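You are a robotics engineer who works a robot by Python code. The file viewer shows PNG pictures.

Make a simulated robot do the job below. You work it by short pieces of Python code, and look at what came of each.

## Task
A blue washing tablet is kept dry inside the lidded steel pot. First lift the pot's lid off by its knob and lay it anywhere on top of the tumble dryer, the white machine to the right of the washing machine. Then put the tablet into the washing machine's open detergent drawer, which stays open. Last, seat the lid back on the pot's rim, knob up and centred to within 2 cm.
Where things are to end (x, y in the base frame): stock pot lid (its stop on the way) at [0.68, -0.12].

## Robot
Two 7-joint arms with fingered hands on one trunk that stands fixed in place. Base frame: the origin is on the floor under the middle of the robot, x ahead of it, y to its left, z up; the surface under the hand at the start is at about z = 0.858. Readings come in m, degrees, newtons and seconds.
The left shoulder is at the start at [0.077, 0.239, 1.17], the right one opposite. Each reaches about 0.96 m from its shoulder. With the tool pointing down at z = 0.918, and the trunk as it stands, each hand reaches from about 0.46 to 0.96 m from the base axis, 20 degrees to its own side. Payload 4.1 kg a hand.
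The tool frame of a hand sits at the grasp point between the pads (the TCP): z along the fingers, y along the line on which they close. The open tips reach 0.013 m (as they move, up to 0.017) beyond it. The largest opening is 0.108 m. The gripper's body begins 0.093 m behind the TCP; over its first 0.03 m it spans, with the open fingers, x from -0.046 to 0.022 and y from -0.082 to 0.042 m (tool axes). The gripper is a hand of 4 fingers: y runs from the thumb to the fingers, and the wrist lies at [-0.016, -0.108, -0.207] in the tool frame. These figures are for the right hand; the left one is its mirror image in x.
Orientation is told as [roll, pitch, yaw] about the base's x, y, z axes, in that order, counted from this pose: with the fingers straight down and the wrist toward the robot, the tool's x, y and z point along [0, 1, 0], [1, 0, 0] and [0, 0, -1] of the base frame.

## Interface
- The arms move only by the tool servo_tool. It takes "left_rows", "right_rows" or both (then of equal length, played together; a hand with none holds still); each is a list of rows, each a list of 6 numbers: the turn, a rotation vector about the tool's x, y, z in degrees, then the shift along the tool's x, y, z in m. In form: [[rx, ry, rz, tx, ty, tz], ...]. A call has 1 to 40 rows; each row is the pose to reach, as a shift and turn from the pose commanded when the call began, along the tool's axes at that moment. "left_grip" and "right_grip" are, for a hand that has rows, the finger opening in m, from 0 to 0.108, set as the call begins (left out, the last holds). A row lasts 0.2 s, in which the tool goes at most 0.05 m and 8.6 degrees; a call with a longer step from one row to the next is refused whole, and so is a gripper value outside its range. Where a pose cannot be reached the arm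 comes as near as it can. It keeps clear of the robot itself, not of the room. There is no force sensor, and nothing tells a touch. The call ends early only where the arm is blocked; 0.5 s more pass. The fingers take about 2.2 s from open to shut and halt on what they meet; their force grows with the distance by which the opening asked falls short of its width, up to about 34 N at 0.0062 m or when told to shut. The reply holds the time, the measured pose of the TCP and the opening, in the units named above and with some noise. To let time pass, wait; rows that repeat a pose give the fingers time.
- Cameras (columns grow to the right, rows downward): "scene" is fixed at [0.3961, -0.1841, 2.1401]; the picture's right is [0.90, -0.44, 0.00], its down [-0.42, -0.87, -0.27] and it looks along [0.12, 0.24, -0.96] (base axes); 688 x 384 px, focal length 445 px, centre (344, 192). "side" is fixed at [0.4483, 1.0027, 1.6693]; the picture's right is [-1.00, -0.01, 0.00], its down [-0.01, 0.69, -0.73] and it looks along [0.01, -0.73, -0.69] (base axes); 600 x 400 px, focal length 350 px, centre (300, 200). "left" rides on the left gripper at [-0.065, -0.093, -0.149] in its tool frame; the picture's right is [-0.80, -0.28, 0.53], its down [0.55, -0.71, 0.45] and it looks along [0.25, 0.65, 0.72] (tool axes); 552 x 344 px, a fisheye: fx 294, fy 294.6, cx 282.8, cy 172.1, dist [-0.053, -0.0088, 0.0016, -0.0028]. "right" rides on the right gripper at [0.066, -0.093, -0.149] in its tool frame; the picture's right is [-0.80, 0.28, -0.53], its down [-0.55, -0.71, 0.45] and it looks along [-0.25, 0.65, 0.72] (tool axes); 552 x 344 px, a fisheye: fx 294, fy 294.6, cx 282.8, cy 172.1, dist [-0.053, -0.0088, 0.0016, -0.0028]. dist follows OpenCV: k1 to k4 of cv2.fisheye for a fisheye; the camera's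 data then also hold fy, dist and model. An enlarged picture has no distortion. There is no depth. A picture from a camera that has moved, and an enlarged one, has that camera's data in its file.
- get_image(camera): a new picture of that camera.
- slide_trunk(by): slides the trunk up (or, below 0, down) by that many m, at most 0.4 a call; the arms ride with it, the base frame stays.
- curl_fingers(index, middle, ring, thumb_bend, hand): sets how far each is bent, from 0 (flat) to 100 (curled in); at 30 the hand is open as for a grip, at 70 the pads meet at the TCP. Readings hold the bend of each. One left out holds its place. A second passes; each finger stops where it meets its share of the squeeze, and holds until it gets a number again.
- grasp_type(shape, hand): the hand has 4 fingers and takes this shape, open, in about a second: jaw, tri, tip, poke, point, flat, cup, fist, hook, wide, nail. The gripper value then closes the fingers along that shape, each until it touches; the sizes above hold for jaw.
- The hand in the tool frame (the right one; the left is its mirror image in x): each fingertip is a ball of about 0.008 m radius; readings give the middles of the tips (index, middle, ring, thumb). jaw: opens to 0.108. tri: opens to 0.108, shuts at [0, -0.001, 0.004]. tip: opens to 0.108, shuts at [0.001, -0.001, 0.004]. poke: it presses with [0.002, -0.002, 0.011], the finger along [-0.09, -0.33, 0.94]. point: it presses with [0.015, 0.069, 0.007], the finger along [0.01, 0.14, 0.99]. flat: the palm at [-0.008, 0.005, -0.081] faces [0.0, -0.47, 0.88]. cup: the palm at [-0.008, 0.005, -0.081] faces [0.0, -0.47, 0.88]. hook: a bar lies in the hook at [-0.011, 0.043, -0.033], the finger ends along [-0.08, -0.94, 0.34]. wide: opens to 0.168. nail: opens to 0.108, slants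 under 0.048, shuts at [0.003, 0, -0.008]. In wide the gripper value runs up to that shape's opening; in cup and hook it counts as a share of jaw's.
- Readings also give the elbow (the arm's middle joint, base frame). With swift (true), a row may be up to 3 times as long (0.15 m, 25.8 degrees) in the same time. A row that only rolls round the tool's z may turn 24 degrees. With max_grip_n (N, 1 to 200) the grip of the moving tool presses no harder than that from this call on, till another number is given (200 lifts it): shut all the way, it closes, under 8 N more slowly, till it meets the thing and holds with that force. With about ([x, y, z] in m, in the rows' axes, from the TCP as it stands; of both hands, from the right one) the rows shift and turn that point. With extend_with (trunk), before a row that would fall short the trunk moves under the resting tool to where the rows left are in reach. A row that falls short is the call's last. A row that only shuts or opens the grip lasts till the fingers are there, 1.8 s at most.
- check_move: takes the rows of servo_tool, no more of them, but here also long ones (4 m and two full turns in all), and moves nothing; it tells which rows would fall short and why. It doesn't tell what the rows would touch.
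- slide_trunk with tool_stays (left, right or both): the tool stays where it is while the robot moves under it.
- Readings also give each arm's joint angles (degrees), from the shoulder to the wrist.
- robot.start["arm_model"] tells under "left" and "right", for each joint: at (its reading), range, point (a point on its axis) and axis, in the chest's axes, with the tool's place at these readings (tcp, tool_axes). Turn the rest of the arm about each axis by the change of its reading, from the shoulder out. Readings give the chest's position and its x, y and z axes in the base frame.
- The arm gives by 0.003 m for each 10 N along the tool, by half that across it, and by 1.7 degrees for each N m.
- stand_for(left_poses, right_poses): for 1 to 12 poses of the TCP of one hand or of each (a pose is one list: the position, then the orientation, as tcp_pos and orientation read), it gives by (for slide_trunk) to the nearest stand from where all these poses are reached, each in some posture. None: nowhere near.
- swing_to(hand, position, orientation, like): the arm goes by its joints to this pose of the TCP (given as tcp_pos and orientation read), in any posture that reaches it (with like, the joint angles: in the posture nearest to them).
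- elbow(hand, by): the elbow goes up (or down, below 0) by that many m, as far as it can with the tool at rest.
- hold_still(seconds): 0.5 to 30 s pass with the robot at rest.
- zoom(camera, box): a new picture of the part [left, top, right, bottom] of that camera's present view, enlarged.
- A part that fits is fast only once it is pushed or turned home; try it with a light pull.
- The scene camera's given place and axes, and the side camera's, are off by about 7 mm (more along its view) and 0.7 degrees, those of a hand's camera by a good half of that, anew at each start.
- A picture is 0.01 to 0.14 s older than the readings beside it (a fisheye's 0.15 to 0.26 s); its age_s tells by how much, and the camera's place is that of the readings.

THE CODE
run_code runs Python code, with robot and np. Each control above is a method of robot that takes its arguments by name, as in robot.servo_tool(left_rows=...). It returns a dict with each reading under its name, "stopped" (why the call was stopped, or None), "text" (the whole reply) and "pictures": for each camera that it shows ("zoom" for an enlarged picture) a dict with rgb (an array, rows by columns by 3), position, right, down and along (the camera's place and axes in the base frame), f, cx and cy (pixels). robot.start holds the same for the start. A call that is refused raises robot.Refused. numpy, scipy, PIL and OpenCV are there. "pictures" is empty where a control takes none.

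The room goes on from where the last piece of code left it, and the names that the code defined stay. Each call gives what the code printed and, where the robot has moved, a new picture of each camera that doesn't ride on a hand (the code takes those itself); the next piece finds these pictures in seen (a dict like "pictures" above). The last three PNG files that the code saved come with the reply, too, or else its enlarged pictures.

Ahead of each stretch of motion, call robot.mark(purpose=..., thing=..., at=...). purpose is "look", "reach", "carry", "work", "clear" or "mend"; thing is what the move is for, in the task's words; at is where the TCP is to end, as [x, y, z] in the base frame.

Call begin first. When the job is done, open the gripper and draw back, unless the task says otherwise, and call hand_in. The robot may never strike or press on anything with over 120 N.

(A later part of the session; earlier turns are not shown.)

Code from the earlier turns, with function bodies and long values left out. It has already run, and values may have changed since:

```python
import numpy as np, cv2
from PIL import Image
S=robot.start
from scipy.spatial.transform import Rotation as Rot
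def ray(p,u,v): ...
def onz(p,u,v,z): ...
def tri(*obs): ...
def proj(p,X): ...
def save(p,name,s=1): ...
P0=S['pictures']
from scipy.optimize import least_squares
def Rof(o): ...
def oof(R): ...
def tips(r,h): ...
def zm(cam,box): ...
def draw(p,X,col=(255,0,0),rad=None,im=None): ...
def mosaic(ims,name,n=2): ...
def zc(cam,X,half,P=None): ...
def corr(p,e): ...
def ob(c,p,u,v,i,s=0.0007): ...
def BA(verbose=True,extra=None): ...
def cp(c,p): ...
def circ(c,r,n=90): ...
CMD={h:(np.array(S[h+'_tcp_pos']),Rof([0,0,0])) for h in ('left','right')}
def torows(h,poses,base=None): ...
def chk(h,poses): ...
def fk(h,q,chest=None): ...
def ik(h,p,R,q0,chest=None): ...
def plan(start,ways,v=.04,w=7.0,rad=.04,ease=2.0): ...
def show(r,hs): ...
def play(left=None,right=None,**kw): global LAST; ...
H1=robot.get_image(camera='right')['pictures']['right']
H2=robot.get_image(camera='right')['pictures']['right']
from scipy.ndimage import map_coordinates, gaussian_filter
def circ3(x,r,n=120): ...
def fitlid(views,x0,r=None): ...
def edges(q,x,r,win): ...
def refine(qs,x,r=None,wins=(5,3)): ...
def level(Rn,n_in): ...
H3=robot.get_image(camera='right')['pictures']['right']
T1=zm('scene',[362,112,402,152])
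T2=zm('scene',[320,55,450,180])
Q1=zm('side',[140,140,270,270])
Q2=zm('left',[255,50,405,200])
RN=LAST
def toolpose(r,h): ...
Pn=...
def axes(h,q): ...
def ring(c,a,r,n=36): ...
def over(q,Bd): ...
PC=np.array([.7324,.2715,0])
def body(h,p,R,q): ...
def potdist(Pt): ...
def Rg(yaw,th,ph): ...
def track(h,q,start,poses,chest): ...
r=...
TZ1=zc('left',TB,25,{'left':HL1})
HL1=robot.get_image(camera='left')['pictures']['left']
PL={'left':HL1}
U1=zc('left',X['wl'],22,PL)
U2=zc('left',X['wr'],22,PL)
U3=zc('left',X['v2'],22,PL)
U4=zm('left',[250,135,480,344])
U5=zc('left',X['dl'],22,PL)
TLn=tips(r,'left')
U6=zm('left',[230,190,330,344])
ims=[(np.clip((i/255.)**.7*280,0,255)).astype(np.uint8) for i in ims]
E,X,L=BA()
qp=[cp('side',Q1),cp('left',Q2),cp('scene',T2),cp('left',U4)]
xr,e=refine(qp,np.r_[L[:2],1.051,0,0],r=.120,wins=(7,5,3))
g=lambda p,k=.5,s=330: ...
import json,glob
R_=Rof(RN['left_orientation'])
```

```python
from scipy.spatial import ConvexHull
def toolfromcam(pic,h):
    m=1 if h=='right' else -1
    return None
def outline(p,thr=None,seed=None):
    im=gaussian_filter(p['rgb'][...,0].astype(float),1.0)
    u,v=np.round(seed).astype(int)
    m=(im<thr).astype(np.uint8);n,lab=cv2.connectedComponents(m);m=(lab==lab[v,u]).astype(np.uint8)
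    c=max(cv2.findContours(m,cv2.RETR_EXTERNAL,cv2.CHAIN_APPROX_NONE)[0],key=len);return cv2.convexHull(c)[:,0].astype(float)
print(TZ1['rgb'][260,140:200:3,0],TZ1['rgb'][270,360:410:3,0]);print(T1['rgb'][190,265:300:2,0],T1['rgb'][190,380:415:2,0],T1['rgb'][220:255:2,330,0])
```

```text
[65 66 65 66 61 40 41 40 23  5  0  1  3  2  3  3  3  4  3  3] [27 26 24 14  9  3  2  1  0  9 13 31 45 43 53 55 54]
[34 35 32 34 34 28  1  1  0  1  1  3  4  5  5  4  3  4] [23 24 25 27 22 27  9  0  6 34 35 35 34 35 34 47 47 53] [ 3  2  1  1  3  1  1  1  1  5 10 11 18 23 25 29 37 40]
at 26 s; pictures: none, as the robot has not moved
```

```python
def outline(p,thr,seed):
    im=gaussian_filter(p['rgb'][...,0].astype(float),1.0);u,v=np.round(seed).astype(int)
    m=(im<thr).astype(np.uint8);m=cv2.morphologyEx(m,cv2.MORPH_CLOSE,np.ones((5,5),np.uint8))
    cs=cv2.findContours(m,cv2.RETR_EXTERNAL,cv2.CHAIN_APPROX_NONE)[0]
    c=[c for c in cs if cv2.pointPolygonTest(cv2.convexHull(c),(int(u),int(v)),False)>0]
    c=max(c,key=len);return cv2.convexHull(c)[:,0].astype(float)
def boxpts(b):
    cx,cy,z0,yaw,l,w,h,rr=b;pts=[]
    for sx in(-1,1):
        for sy in(-1,1):
            for sz in(0,1):
                c=np.array([sx*(l/2-rr),sy*(w/2-rr),rr+sz*(h-2*rr)]);s=np.array([sx,sy,2*sz-1])
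                for d in ([1,0,0],[0,1,0],[0,0,1]): pts.append(c+rr*s*np.array(d))
    return np.array(pts)@Rot.from_euler('z',yaw,degrees=True).as_matrix().T+[cx,cy,z0]
ANG=np.linspace(0,2*np.pi,48,endpoint=False);DIRS=np.stack([np.cos(ANG),np.sin(ANG)])
def fitbox(views,b0,zs=.002):
    def f(x):
        b=x[:8];out=[[(b[2]-b0[2])/zs]]
        for k,(q,H,sg) in enumerate(views):
            sc=np.linalg.norm(q['position']-b[:3])/q['f'];o=x[8+2*k:10+2*k]
            out.append((((proj(q,boxpts(b))@DIRS).max(0)-(H@DIRS).max(0))*sc+o@DIRS)/.0005);out.append(o/sg)
        return np.concatenate(out)
    s=least_squares(f,np.r_[b0,np.zeros(2*len(views))],x_scale=[.001,.001,.001,1,.001,.001,.001,.001]+[.001]*(2*len(views)));return s.x,s.cost
O1=outline(TZ1,20,(270,257));O2=outline(T1,13,(337,182))
b,cst=fitbox([(cp('left',TZ1),O1,.001),(cp('scene',T1),O2,.002)],[.738,.273,.861,-13.4,.035,.025,.015,.002]);print(b,cst)
ims=[]
for c_,p_,O in (('left',TZ1,O1),('scene',T1,O2)):
    im=draw(cp(c_,p_),boxpts(b[:8]),im=g(p_));cv2.polylines(im,[O.astype(np.int32)],True,(0,255,0),1);ims.append(im)
mosaic(ims,'m6.png',2)
PC=np.array([.7335,.273,0]);FT=np.array(r['left_fingertips']);qn=np.array(r['left_joint angles']);chest=np.array(r['chest position'])
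for th in (5,6,7,8,10):
    for ph in (-7,-5,-3):
        R=Rg(76.6,th,ph);hz=[(R@t)[2] for t in (FT[0],FT[1],np.array([.003,-.038,.003]))]
        mid=np.array([.001,-.0275,.002]);p=np.array([b[0],b[1],0])-R@mid;p[2]=.861+.0095-min(hz[:2])
        q1,e=ik('left',p,R,np.array([92,46,-106,61,-94,74,-67.]),chest)
        print(th,ph,np.round(np.array(hz)*1000,1),p,{k:int(potdist(v).min()*1000) for k,v in body('left',p,R,q1).items()})
```

```text
[  0.7398   0.2724   0.8658 -13.261    0.0371   0.0272   0.0155   0.0039
  -0.0006  -0.0009  -0.0014   0.0011] 29.869180494607
5 -7 [-1.3 -1.1 -0. ] [0.7469 0.299  0.8718] {'j6': 9, 'link': 81, 'fore': 72, 'flange': 29, 'cam': 14}
5 -5 [-1.6 -0.8  0.1] [0.747  0.299  0.8721] {'j6': 12, 'link': 80, 'fore': 75, 'flange': 33, 'cam': 10}
5 -3 [-1.8 -0.4  0.2] [0.7471 0.299  0.8723] {'j6': 14, 'link': 79, 'fore': 77, 'flange': 36, 'cam': 6}
6 -7 [-1.3 -1.2  0.6] [0.7469 0.299  0.8718] {'j6': 13, 'link': 84, 'fore': 72, 'flange': 31, 'cam': 16}
6 -5 [-1.6 -0.8  0.7] [0.747  0.299  0.8721] {'j6': 16, 'link': 84, 'fore': 74, 'flange': 35, 'cam': 12}
6 -3 [-1.9 -0.5  0.8] [0.7471 0.299  0.8724] {'j6': 18, 'link': 82, 'fore': 77, 'flange': 39, 'cam': 8}
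7 -7 [-1.4 -1.2  1.3] [0.7469 0.299  0.8719] {'j6': 15, 'link': 84, 'fore': 72, 'flange': 34, 'cam': 19}
7 -5 [-1.7 -0.9  1.4] [0.747  0.299  0.8722] {'j6': 20, 'link': 88, 'fore': 74, 'flange': 38, 'cam': 14}
7 -3 [-1.9 -0.5  1.5] [0.747  0.299  0.8724] {'j6': 22, 'link': 86, 'fore': 76, 'flange': 41, 'cam': 10}
8 -7 [-1.4 -1.3  2. ] [0.7469 0.299  0.8719] {'j6': 18, 'link': 83, 'fore': 71, 'flange': 36, 'cam': 21}
8 -5 [-1.7 -0.9  2.1] [0.747  0.299  0.8722] {'j6': 23, 'link': 88, 'fore': 74, 'flange': 40, 'cam': 17}
8 -3 [-2.  -0.6  2.2] [0.747  0.2989 0.8725] {'j6': 26, 'link': 89, 'fore': 76, 'flange': 44, 'cam': 12}
10 -7 [-1.5 -1.3  3.3] [0.7469 0.2989 0.872 ] {'j6': 23, 'link': 80, 'fore': 70, 'flange': 39, 'cam': 26}
10 -5 [-1.8 -1.   3.4] [0.747  0.2989 0.8723] {'j6': 28, 'link': 85, 'fore': 73, 'flange': 44, 'cam': 21}
10 -3 [-2.1 -0.7  3.5] [0.747  0.2989 0.8726] {'j6': 33, 'link': 84, 'fore': 75, 'flange': 48, 'cam': 16}
at 26 s; pictures: m6.png
```

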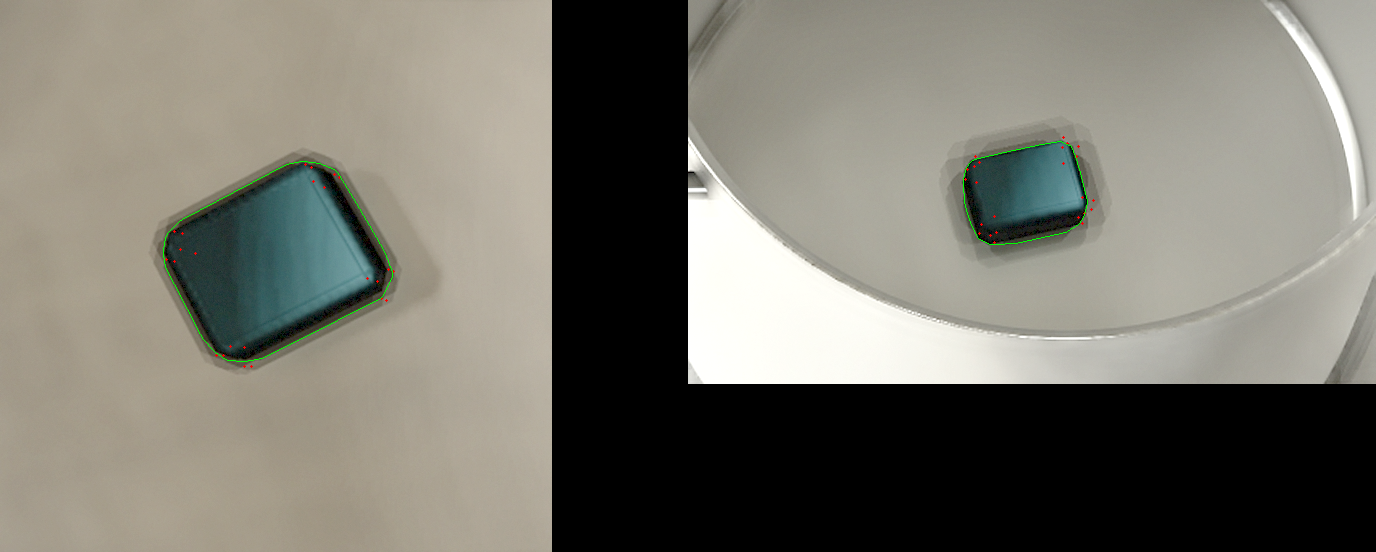

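```python
RG=Rg(76.7,7,-6);pg=np.array([.7455,.2975,.872])
path=plan(CMD['left'],[(pg+[0,0,.17],RG),(pg+[0,0,.042],RG)],v=.033,ease=2.5)
print(len(path),chk('left',path))
robot.mark(purpose='reach',thing='blue washing tablet in the pot',at=[float(v) for v in pg])
r=play(left=path);print(r['left_fingertips'],r['left_elbow'])
pl,Rl=toolpose(r,'left');qn=np.array(r['left_joint angles']);Bl=body('left',pl,Rl,qn)
print({k:int(potdist(v).min()*1000) for k,v in Bl.items()},{k:int(potdist(v-[0,0,.042]).min()*1000) for k,v in Bl.items()})
HL2=robot.get_image(camera='left')['pictures']['left'];print(Rl.T@(HL2['position']-pl),Rl.T@HL2['along'])
TZ2=zm('left',[265,195,385,335])
im=draw(cp('left',TZ2),boxpts(b[:8]),im=g(TZ2));im=draw(cp('left',TZ2),tips(r,'left'),(0,255,0),.008,im);save(im,'m1.png',2)
V1=zm('scene',[325,35,445,175]);V2=zm('side',[130,100,270,260])
mosaic([over(cp('scene',V1),Bl),over(cp('side',V2),Bl)],'m6.png',2)
```

```text
10 every row is in reach
left fingertips at the last pose, as now bent (base frame): [[0.754, 0.298, 0.913], [0.737, 0.303, 0.913], [0.712, 0.296, 0.971], [0.728, 0.248, 0.917]]
t 29.5 stopped None chest [0.0046, 0.001, 1.1722]
left [0.745, 0.2982, 0.9141] [-6.2, 7.0, 76.7] open 0.0419 bend [72.0, 72.0, 95.0, 40.0] q [93.1, 49.8, -103.0, 66.8, -99.2, 77.4, -62.6] cmd [0.7455 0.2975 0.914 ] [-6.   7.  76.7]
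[[-0.0078, 0.003, 0.002], [0.0099, 0.0026, -0.0003], [0.0258, -0.0162, -0.0582], [0.0064, -0.0523, 0.0029]] [0.4305, 0.4001, 1.2588]
{'j6': 43, 'link': 111, 'fore': 105, 'flange': 46, 'cam': 36} {'j6': 16, 'link': 84, 'fore': 65, 'flange': 33, 'cam': 17}
[-0.066  -0.0921 -0.1493] [0.2506 0.6489 0.7184]
at 29 s; pictures: scene, side, m1.png, m6.png
```

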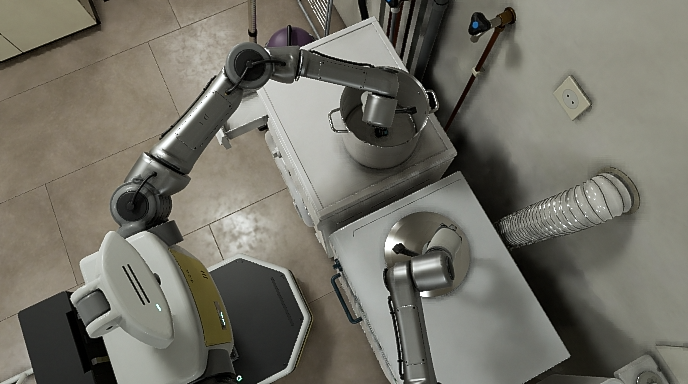

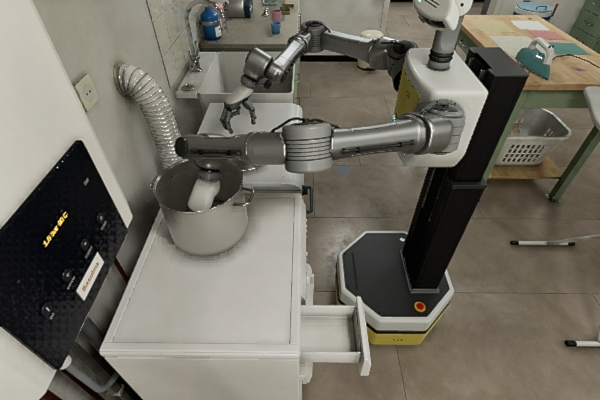

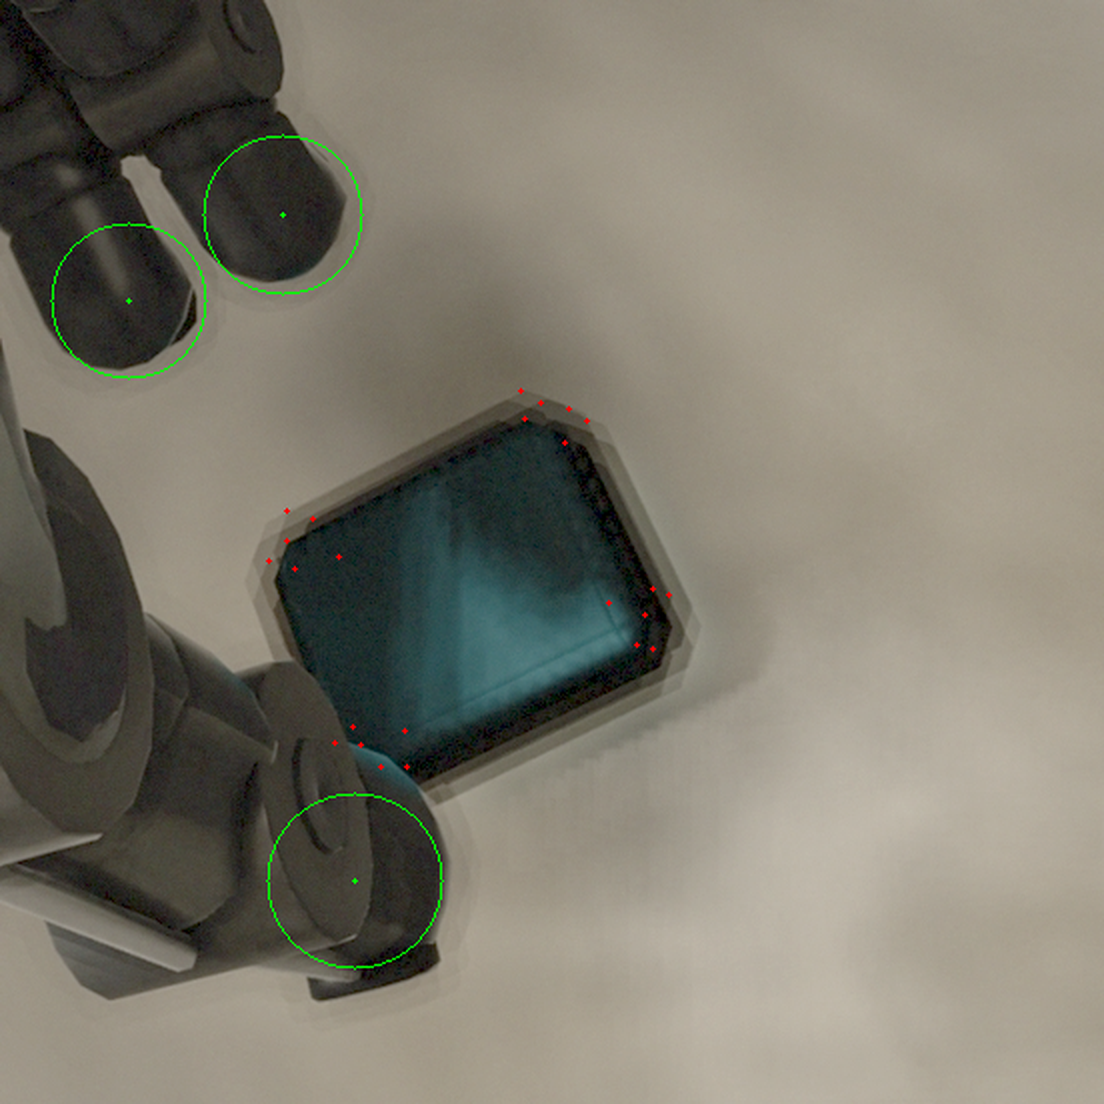

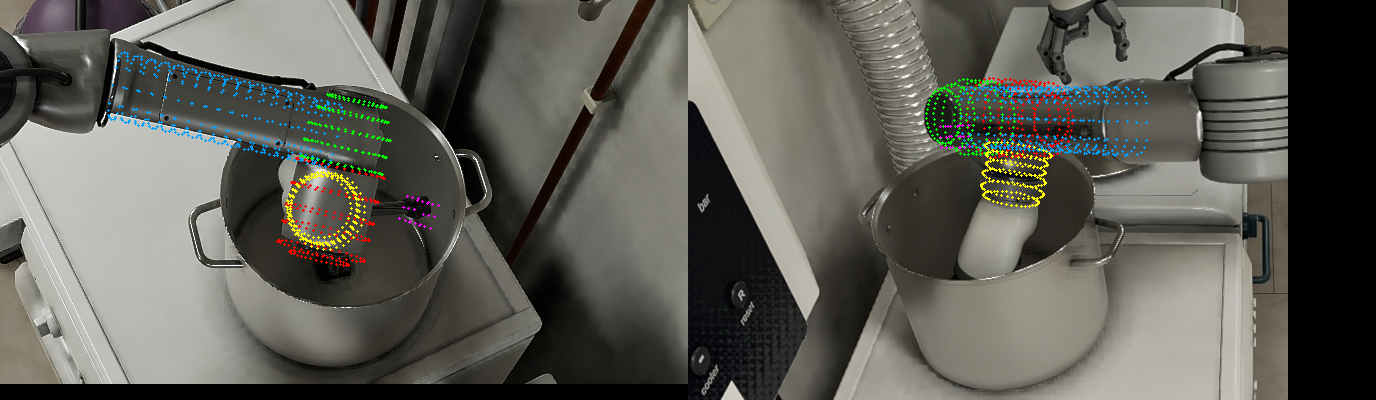

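```python
def subedge(p,pts,ch=0,win=5):
    im=gaussian_filter(p['rgb'][...,ch].astype(float),.7);out=[]
    for a,b_ in pts:
        a=np.array(a,float);b_=np.array(b_,float);t=(b_-a)/np.linalg.norm(b_-a);n=np.array([t[1],-t[0]]);s=np.arange(-win,win+.01,.25)
        pr=np.mean([map_coordinates(im,[(a+(b_-a)*k)[1]+s*n[1],(a+(b_-a)*k)[0]+s*n[0]],order=1) for k in np.linspace(.1,.9,40)],0)
        lo_,hi_=pr[:8].min(),pr[-12:-4].mean();i=np.where(pr>(lo_+hi_)/2)[0];i=i[i>pr.argmin()][0]
        out.append((a+s[i]*n,b_+s[i]*n))
    return out
e2=subedge(TZ2,[((152,268),(260,212)),((298,231),(333,305)),((320,337),(220,388)),((152,329),(140,294))])
e1=subedge(TZ1,[((182,225),(295,166)),((338,180),(382,262)),((372,298),(255,355)),((208,340),(168,262))],win=4)
print(np.round(e2,1).tolist());print(np.round(e1,1).tolist())
def fitedges(views,b0,zs):
    def f(x):
        bb=x[:8];out=[(bb[2]-b0[2])/zs,(bb[6]-.015)/.001,(bb[7]-.003)/.0005]
        for k,(q,ed,sg) in enumerate(views):
            sc=np.linalg.norm(q['position']-bb[:3])/q['f'];uv=proj(q,boxpts(bb));o=x[8+2*k:10+2*k]
            for a,b_ in ed:
                t=(b_-a)/np.linalg.norm(b_-a);n=np.array([t[1],-t[0]])
                P_=uv[np.argsort(uv@t)];h=len(P_)//2
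                for half in (P_[:h],P_[h:]): out.append((((half-a)@n).max()*sc+o@n)/.0002)
            out+=list(o/sg)
        return np.array(out)
    s=least_squares(f,np.r_[b0,np.zeros(2*len(views))],x_scale=[.001,.001,.001,1,.001,.001,.001,.001]+[.001]*(2*len(views)));return s.x,s.cost
for zs in (.02,.002):
    bb,cst=fitedges([(cp('left',TZ2),e2,.0005),(cp('left',TZ1),e1,.002)],[.738,.271,.861,-13.3,.036,.026,.015,.003],zs);print(bb,cst)
q=cp('left',TZ2)
for (u,v),t in zip([(275/2,212/2),(122/2,300/2),(362/2,868/2)],tips(r,'left')[[0,1,3]]):
    o,d=ray(q,u,v);print('tip seen - read',o+d*((t-o)@d)-t)
print(Rl.T@(np.r_[bb[:2],.869]-(pl-[0,0,.042])))
```

```text
[[[151.2, 266.4], [259.2, 210.4]], [[297.3, 231.3], [332.3, 305.3]], [[320.0, 337.0], [220.0, 388.0]], [[150.1, 329.6], [138.1, 294.6]]]
[[[181.8, 224.6], [294.8, 165.6]], [[337.8, 180.1], [381.8, 262.1]], [[371.6, 297.1], [254.6, 354.1]], [[208.0, 340.0], [168.0, 262.0]]]
[  0.7387   0.2702   0.867  -13.0249   0.0359   0.0259   0.0152   0.0032
   0.0002   0.0002  -0.0016  -0.0037] 10.486169423821396
[  0.738    0.271    0.8629 -13.027    0.0362   0.026    0.016    0.0029
   0.0002   0.0002  -0.001   -0.0037] 11.8637862085147
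tip seen - read [-0.0004  0.0004  0.0003]
tip seen - read [-0.0004  0.0002  0.0002]
tip seen - read [ 0.001   0.0003 -0.0003]
[ 0.0013 -0.0275  0.0064]
at 29 s; pictures: none, as the robot has not moved
```

```python
pg=np.array([.7452,.2962,.8727])
r=play(left=plan(CMD['left'],[(pg,RG)],v=.014,ease=2),max_grip_n=10);print(r['left_fingertips'],r['left_elbow'])
TZ3=zm('left',[235,195,355,335]);im=draw(cp('left',TZ3),tips(r,'left'),(0,255,0),.008,g(TZ3));save(im,'m1.png',1.5)
pl,Rl=toolpose(r,'left')
ok=(not r['stopped']) and np.linalg.norm(pl-pg)<.005
print(ok)
if ok:
    r=robot.curl_fingers(thumb_bend=62,hand='left');show(r,['left']);print(r['left_fingertips'])
    TZ4=zm('left',[235,195,355,335]);im=draw(cp('left',TZ4),tips(r,'left'),(0,255,0),.008,g(TZ4));save(im,'m2.png',1.5)
```

```text
t 30.9 stopped None chest [0.0046, 0.0009, 1.1723]
left [0.7461, 0.2982, 0.8742] [-6.2, 6.9, 76.7] open 0.0426 bend [72.0, 72.0, 95.0, 38.0] q [89.9, 47.7, -103.5, 65.3, -100.8, 74.7, -61.0] cmd [0.7452 0.2962 0.8727] [-6.   7.  76.7]
[[-0.0078, 0.003, 0.002], [0.0099, 0.0026, -0.0003], [0.0258, -0.0162, -0.0582], [0.0058, -0.0535, 0.0032]] [0.437, 0.395, 1.2351]
True
t 32.1 stopped None chest [0.0044, 0.0007, 1.1723]
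left [0.7464, 0.2953, 0.8752] [-6.2, 7.0, 76.7] open 0.0236 bend [71.0, 71.0, 95.0, 55.0] q [89.9, 47.7, -103.4, 65.2, -100.7, 74.8, -61.1] cmd [0.7452 0.2962 0.8727] [-6.   7.  76.7]
[[-0.0082, 0.0055, 0.003], [0.0107, 0.0047, 0.0022], [0.0258, -0.0162, -0.0582], [0.003, -0.0322, 0.0045]]
at 32 s; pictures: scene, side, m1.png, m2.png
```

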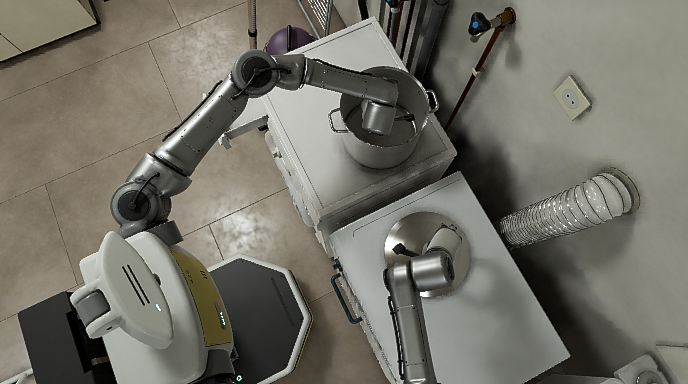

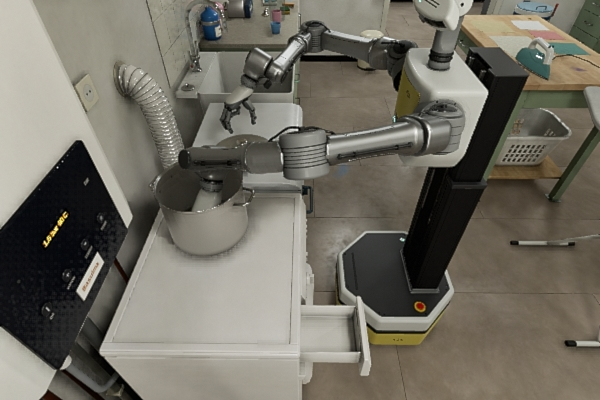

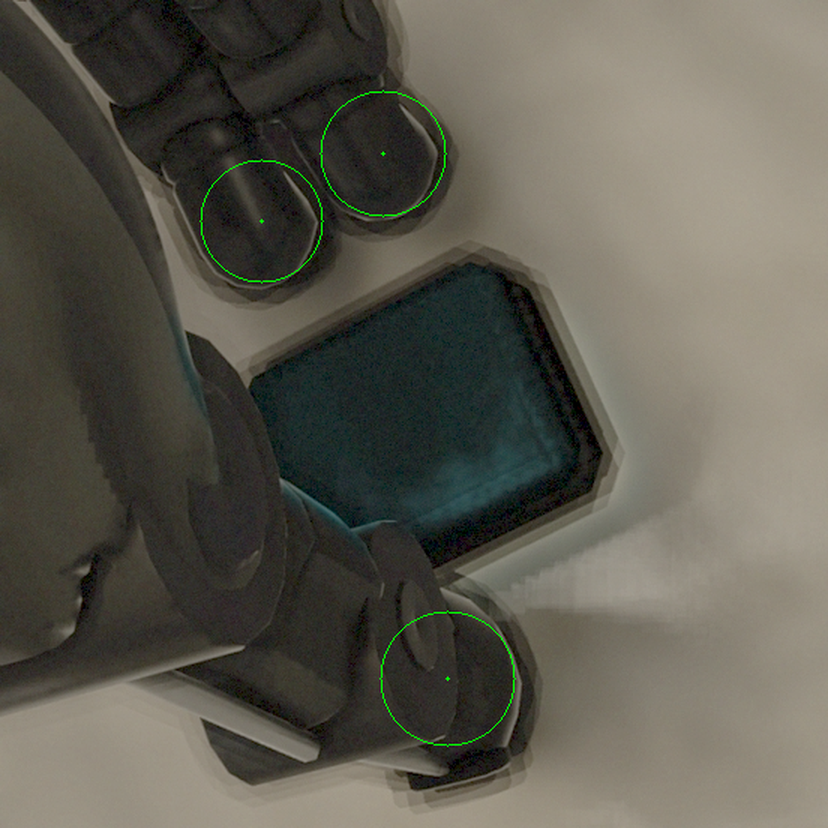

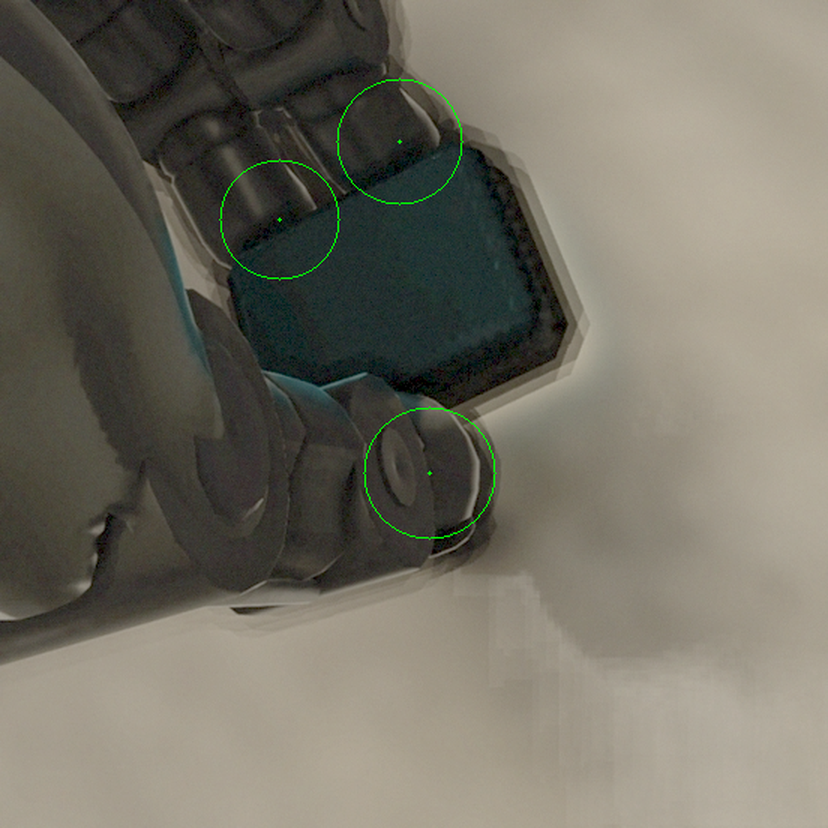

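```python
qn=np.array(r['left_joint angles']);chest=np.array(r['chest position'])
for yaw in (76,55,35):
    RDr=Rg(yaw,3,0);pd=np.array([.372,.573,.776])+RDr@[0,.006,0];pd[2]=.776
    path=plan(CMD['left'],[(pg+[0,0,.245],RG),([.55,.45,1.12],Rg((76+yaw)/2,5,-3)),([pd[0],pd[1],1.0],RDr),(pd,RDr)],v=.045,rad=.04,ease=2)
    print(yaw,len(path),chk('left',path)[:300])
    tr=track('left',qn,None,path,chest)
    for k in (6,12,len(path)-1): print('  ',tr[k][0].round(0),round(tr[k][1],1),fk('left',tr[k][0],chest)[2][3].round(2))
    Bd=body('left',pd,RDr,tr[-1][0]);print({k:(v[:,0].max().round(3),v[:,2].min().round(3)) for k,v in Bd.items()})
```

```text
76 24 every row is in reach
left fingertips at the last pose, as now bent (base frame): [[0.382, 0.582, 0.773], [0.364, 0.586, 0.774], [0.345, 0.573, 0.835], [0.363, 0.548, 0.774]]
   [ 108.   57. -100.   66.  -93.   92.  -74.] 0.0 [0.39 0.41 1.35]
   [ 113.   94. -103.  105.  -99.   95.  -75.] 0.0 [0.2  0.57 1.35]
   [  82.   96. -127.  114. -134.   58.  -47.] 0.0 [0.19 0.6  1.27]
{'j6': (np.float64(0.392), np.float64(0.937)), 'link': (np.float64(0.433), np.float64(0.972)), 'fore': (np.float64(0.404), np.float64(1.009)), 'flange': (np.float64(0.379), np.float64(0.897)), 'cam': (np.float64(0.435), np.float64(0.921))}
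55 24 every row is in reach
left fingertips at the last pose, as now bent (base frame): [[0.385, 0.577, 0.773], [0.369, 0.588, 0.774], [0.347, 0.582, 0.835], [0.354, 0.553, 0.774]]
   [ 108.   57. -100.   67.  -93.   92.  -75.] 0.0 [0.39 0.41 1.35]
   [ 112.   97. -102.  107. -101.   89.  -87.] 0.0 [0.19 0.58 1.34]
   [  84.  100. -131.  116. -145.   48.  -59.] 0.0 [0.16 0.6  1.28]
{'j6': (np.float64(0.364), np.float64(0.936)), 'link': (np.float64(0.406), np.float64(0.977)), 'fore': (np.float64(0.376), np.float64(1.015)), 'flange': (np.float64(0.365), np.float64(0.897)), 'cam': (np.float64(0.395), np.float64(0.921))}
35 24 every row is in reach
left fingertips at the last pose, as now bent (base frame): [[0.385, 0.573, 0.773], [0.375, 0.588, 0.774], [0.351, 0.59, 0.835], [0.349, 0.56, 0.774]]
   [ 108.   57. -100.   67.  -93.   91.  -75.] 0.0 [0.39 0.41 1.35]
   [ 111.  100. -101.  108. -100.   83.  -98.] 0.0 [0.17 0.58 1.33]
   [  89.  103. -136.  116. -153.   34.  -72.] 0.0 [0.14 0.6  1.28]
{'j6': (np.float64(0.346), np.float64(0.936)), 'link': (np.float64(0.387), np.float64(0.98)), 'fore': (np.float64(0.356), np.float64(1.019)), 'flange': (np.float64(0.356), np.float64(0.897)), 'cam': (np.float64(0.357), np.float64(0.921))}
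at 32 s; pictures: scene, side
```

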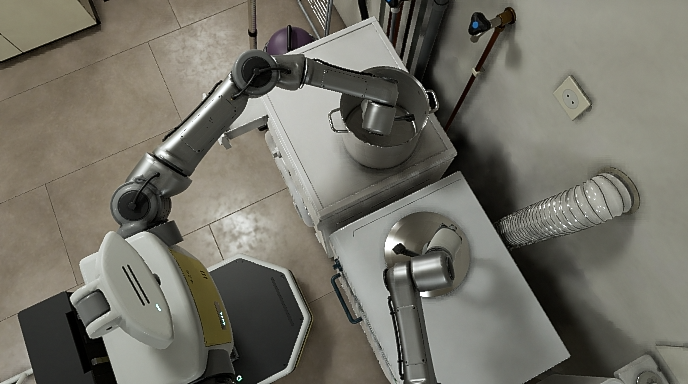

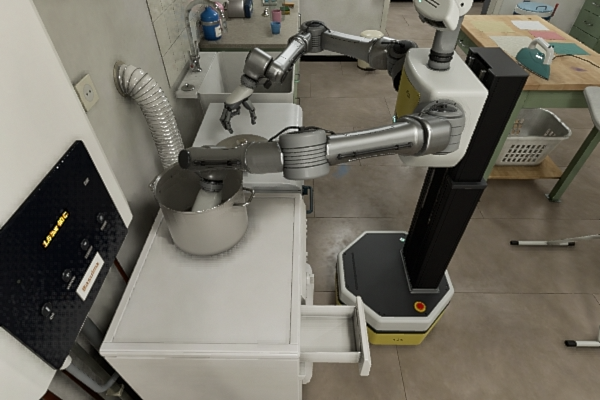

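```python
RDr=Rg(55,7,-6);pd=np.array([.374,.573,.776])+RDr@[0,.005,0];pd[2]=.776
robot.mark(purpose='carry',thing='blue washing tablet into the detergent drawer',at=[float(v) for v in pd])
r=play(left=plan(CMD['left'],[(pg+[0,0,.06],RG),(pg+[-.004,0,.235],RG)],v=.033,ease=3))
im=zm('left',[235,195,355,335]);px=im['rgb'].astype(int);blue=((px[...,2]-px[...,0])>8).mean();print('blue',blue,r['left_fingertips'])
save(g(im),'m1.png')
if r['left_opening']>.019 and blue>.03 and not r['stopped']:
    path=plan(CMD['left'],[([.56,.43,1.11],Rg(66,7,-6)),([pd[0],pd[1],1.0],RDr),(pd+[0,0,.075],RDr)],v=.043,rad=.08,ease=3)
    r=play(left=path);print(r['left_fingertips'],r['left_elbow'])
    HL3=robot.get_image(camera='left')['pictures']['left']
    def rect(x0,x1,y0,y1,z,n=25):
        t=np.linspace(0,1,n);return np.array([[x0+(x1-x0)*s,y,z] for s in t for y in (y0,y1)]+[[x,y0+(y1-y0)*s,z] for s in t for x in (x0,x1)])
    DZ=zm('left',[200,90,480,344]);q=cp('left',DZ)
    im=draw(q,rect(.30,.447,.511,.635,.813),im=g(DZ,.8,260));im=draw(q,rect(.302,.447,.513,.633,.759),(0,255,0),im=im);save(im,'m2.png',2)
```

```text
t 34.8 stopped None chest [0.0059, 0.0, 1.1712]
left [0.7418, 0.2952, 1.1084] [-6.2, 7.0, 76.7] open 0.0242 bend [71.0, 71.0, 95.0, 55.0] q [108.0, 54.7, -100.0, 64.5, -92.8, 91.4, -73.6] cmd [0.7412 0.2962 1.1077] [-6.   7.  76.7]
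blue 0.07615915773997059 [[-0.0098, 0.0055, 0.0012], [0.0108, 0.0059, 0.0019], [0.0258, -0.0162, -0.0582], [0.003, -0.0322, 0.0045]]
t 39.3 stopped None chest [0.0027, 0.0022, 1.1709]
left [0.3778, 0.5766, 0.8514] [-6.1, 7.2, 55.1] open 0.0068 bend [72.0, 72.0, 95.0, 60.0] q [89.5, 116.4, -123.1, 117.4, -125.4, 44.4, -85.2] cmd [0.3768 0.5771 0.851 ] [-6.  7. 55.]
[[-0.0078, 0.0018, 0.0025], [0.011, 0.0015, 0.0], [0.0258, -0.0162, -0.0582], [0.0002, -0.0187, 0.0018]] [0.0567, 0.6045, 1.2873]
at 39 s; pictures: scene, side, m1.png, m2.png
```

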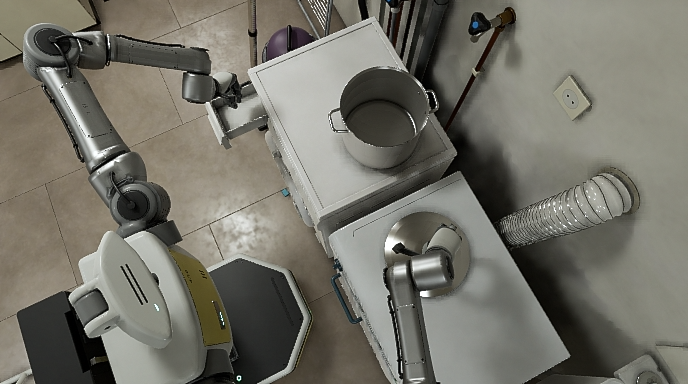

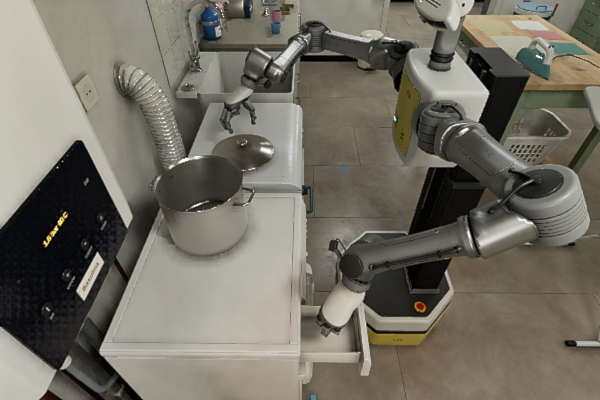

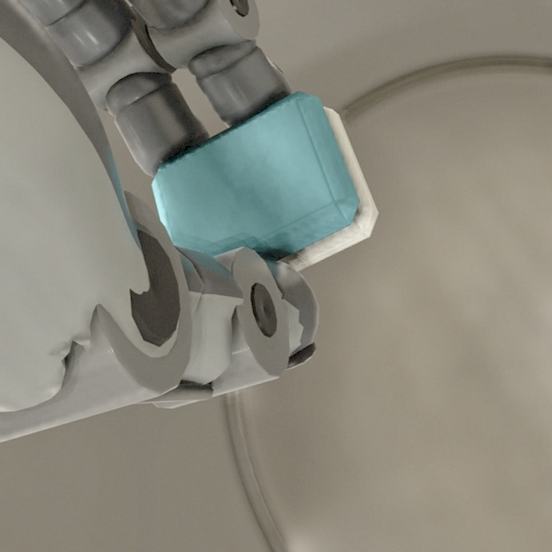

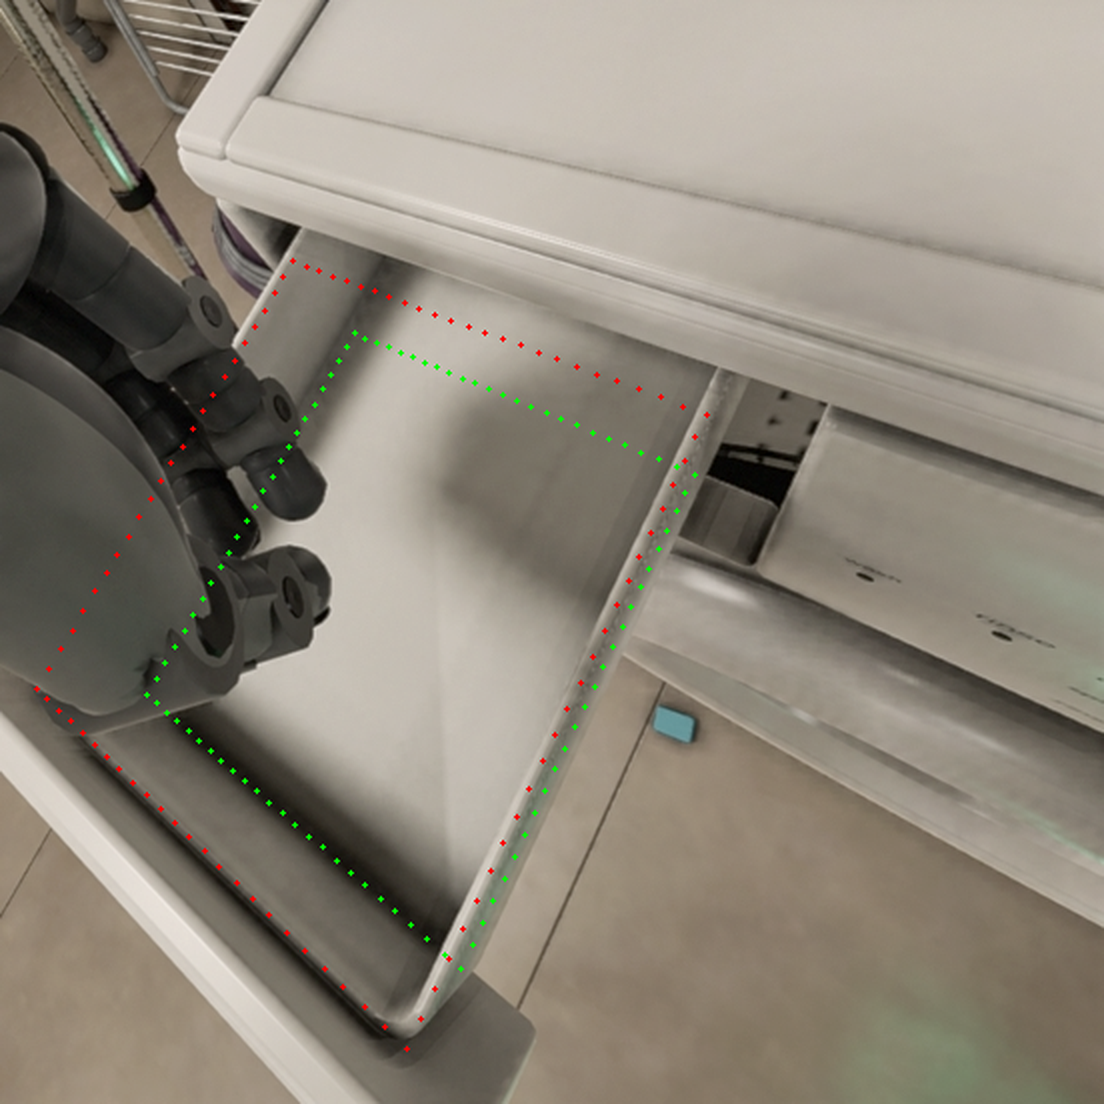

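```python
RN=r;pl,Rl=toolpose(r,'left')
t0=onz(cp('left',DZ),675/2,724/2,.015);print(t0)
F1=zc('left',t0,12,{'left':HL3});F2=zc('scene',t0,12);F3=zm('side',[298,378,330,400])
mosaic([F1['rgb'],F2['rgb'],F3['rgb']],'m1.png',3)
F4=zm('scene',[150,100,390,384]);F5=zm('side',[270,200,480,400])
save(F4,'m2.png',2);save(F5,'m3.png',2)
save(HL3,'l.png',2)
print(r['trunk travel left (down, up)'])
```

```text
[0.3925 0.4982 0.015 ]
[-0.68, 0.26]
at 39 s; pictures: m2.png, m3.png, l.png
```

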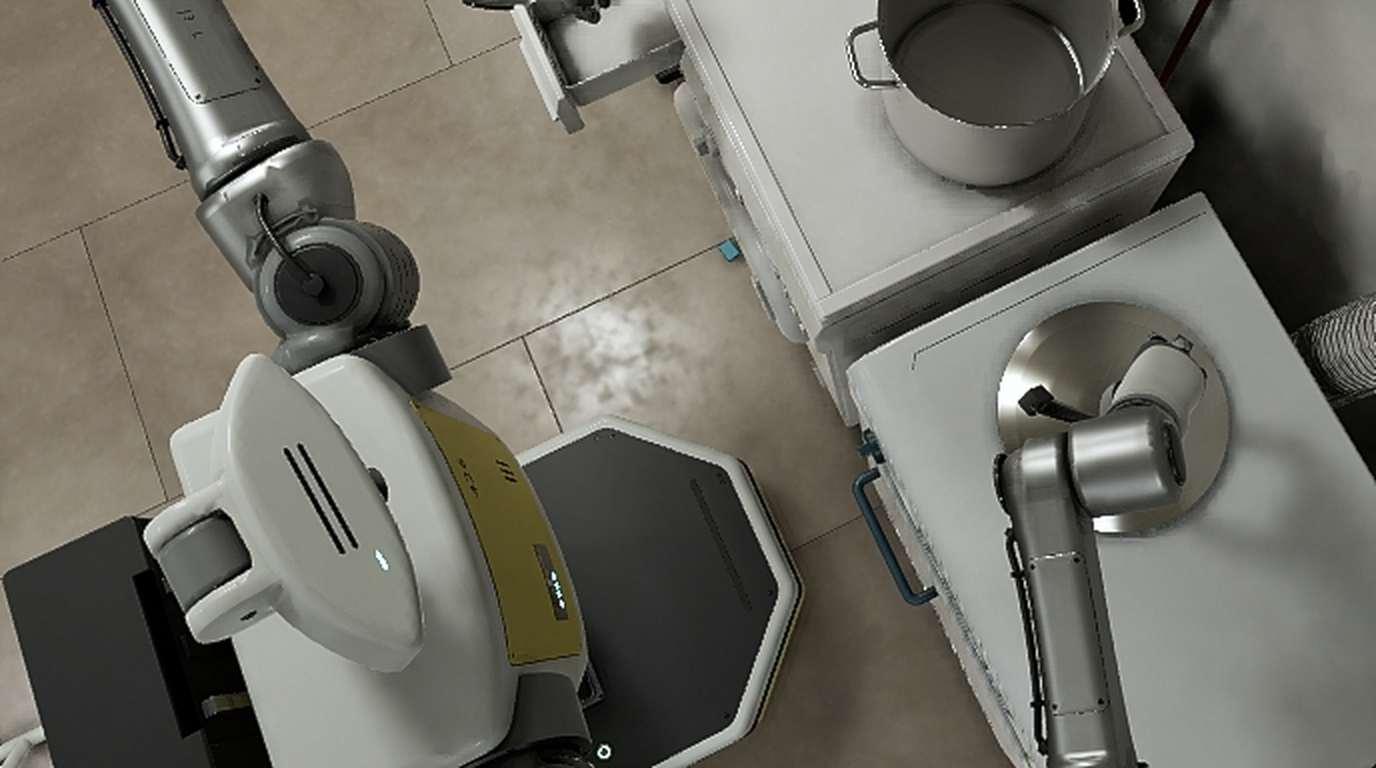

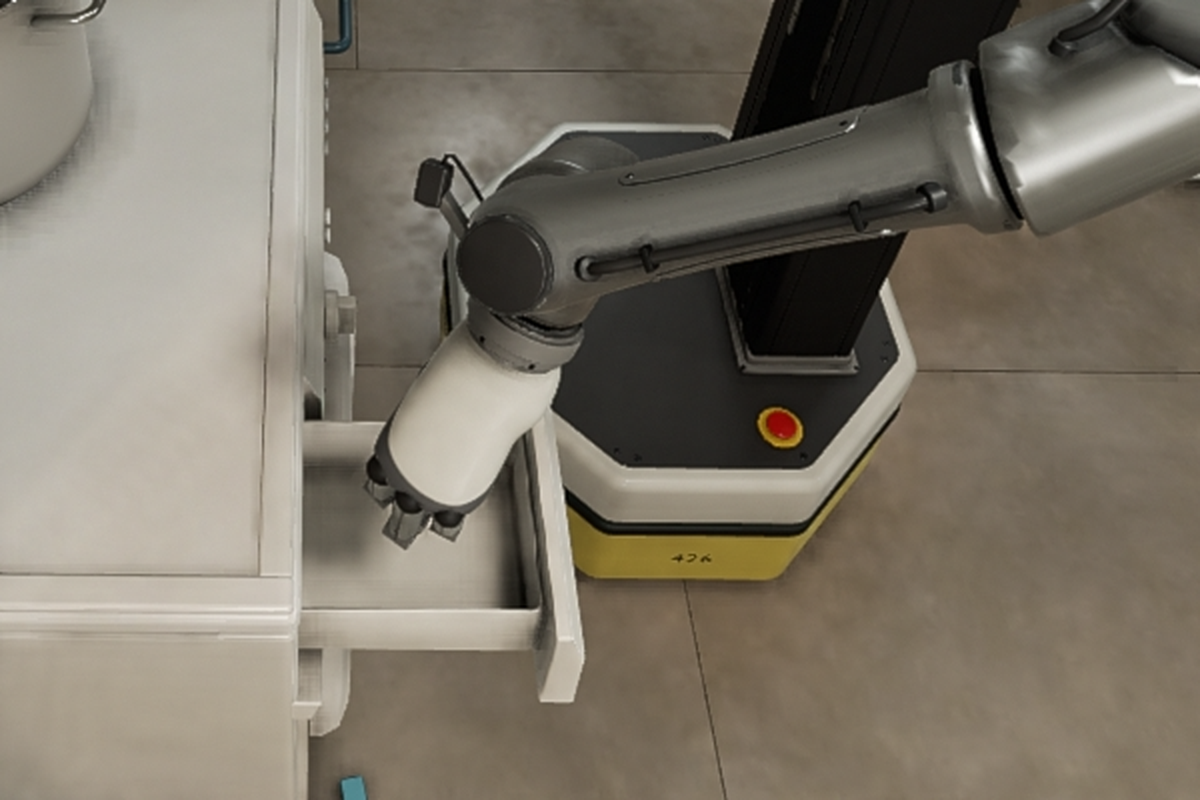

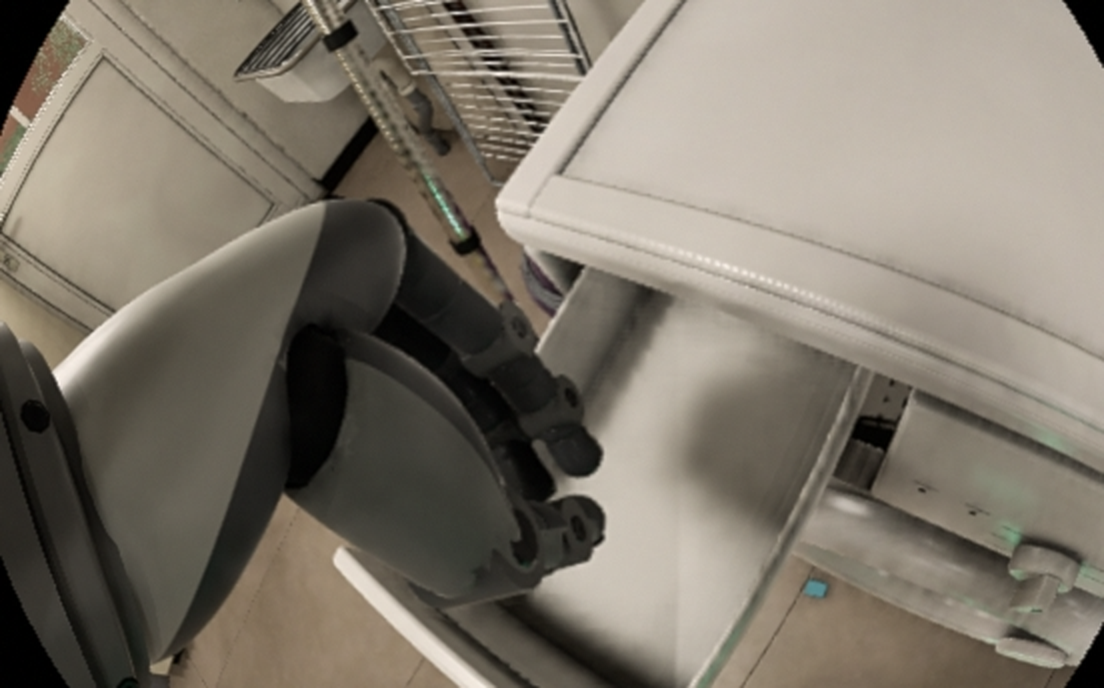

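View /workdir/runs/start0/m1.png

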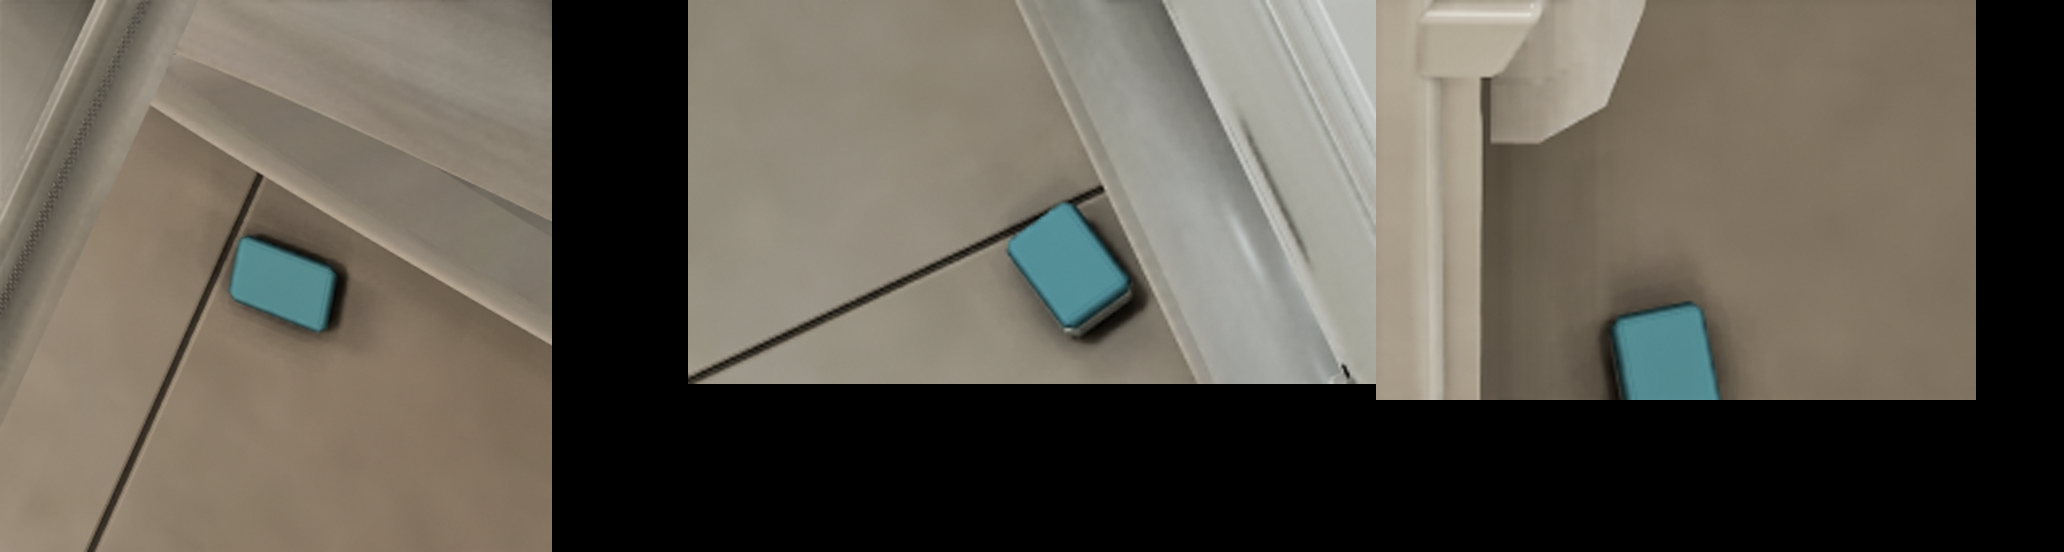

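```python
a,b_,c_=cp('left',F1),cp('scene',F2),cp('side',F3)
for q,pts in ((a,[(242,235),(337,266),(324,333),(229,296)]),(b_,[(1068-688,200),(1131-688,283),(1068-688,330),(1005-688,245)])):
    Pc=np.array([onz(q,u,v,.014) for u,v in pts]);d=Pc[0]-Pc[1]+Pc[3]-Pc[2];print(Pc.mean(0),np.linalg.norm(np.diff(Pc,axis=0),axis=1),np.degrees(np.arctan2(d[1],d[0])))
print('side',onz(c_,1610-1376,320,.014),onz(c_,1700-1376,302,.014),'washer front at floor',onz(c_,1482-1376,300,0.0),onz(c_,1482-1376,300,0.1))
s4,s5=cp('scene',F4),cp('side',F5)
print('base top plate corners')
print(tri((s4,612/2,428/2),(s5,622/2,466/2)),tri((s4,724/2,466/2),(s5,545/2,400/2)))
for z in (.2,.25,.3): print(z,[onz(s4,u/2,v/2,z)[:2].round(3).tolist() for u,v in ((610,414),(742,456),(796,590),(745,735))],[onz(s5,u/2,v/2,z)[:2].round(3).tolist() for u,v in ((622,466),(808,468),(898,360))])
print('base bottom',[onz(s5,u/2,v/2,.04).round(3).tolist() for u,v in ((585,578),(778,578))])
print('door x at z .45',onz(s4,690/2,140/2,.45),onz(s4,770/2,320/2,.45),onz(s5,351/2,680/2,.45),onz(s5,354/2,380/2,.62))
print('dryer handle',onz(s4,857/2,485/2,.7),onz(s4,915/2,600/2,.7),onz(s5,345/2,45/2,.7))
print('washer lower corner',onz(s4,850/2,425/2,0.02))
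Image.fromarray(P0['left']['rgb']).save('l.png')
G1=robot.get_image(camera='right')['pictures']['right'];save(G1,'r.png',2)
```

```text
[0.3922 0.4994 0.014 ] [0.0343 0.0256 0.0344] 102.29979024420321
[0.3911 0.5045 0.014 ] [0.0341 0.0244 0.0345] 101.11049281288909
side [0.406  0.4921 0.014 ] [0.3814 0.4872 0.014 ] washer front at floor [0.441  0.4832 0.    ] [0.4412 0.5145 0.1   ]
base top plate corners
(array([0.1024, 0.2433, 0.2475]), [0.0044, 0.0044]) (array([0.2   , 0.1259, 0.1893]), [0.0373, 0.0373])
0.2 [[0.105, 0.276], [0.27, 0.12], [0.261, -0.106], [0.104, -0.263]] [[0.086, 0.218], [-0.125, 0.217], [-0.269, 0.075]]
0.25 [[0.113, 0.264], [0.273, 0.112], [0.265, -0.108], [0.112, -0.261]] [[0.098, 0.245], [-0.106, 0.244], [-0.245, 0.106]]
0.3 [[0.12, 0.252], [0.277, 0.104], [0.268, -0.11], [0.119, -0.259]] [[0.111, 0.272], [-0.087, 0.271], [-0.221, 0.138]]
base bottom [[0.114, 0.276, 0.04], [-0.116, 0.273, 0.04]]
door x at z .45 [0.4084 0.5472 0.45  ] [0.4018 0.2405 0.45  ] [0.4058 0.55   0.45  ] [0.4055 0.3666 0.62  ]
dryer handle [ 0.4103 -0.0504  0.7   ] [ 0.4139 -0.1974  0.7   ] [0.4121 0.0427 0.7   ]
washer lower corner [0.4524 0.1147 0.02  ]
at 39 s; pictures: l.png, r.png
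```

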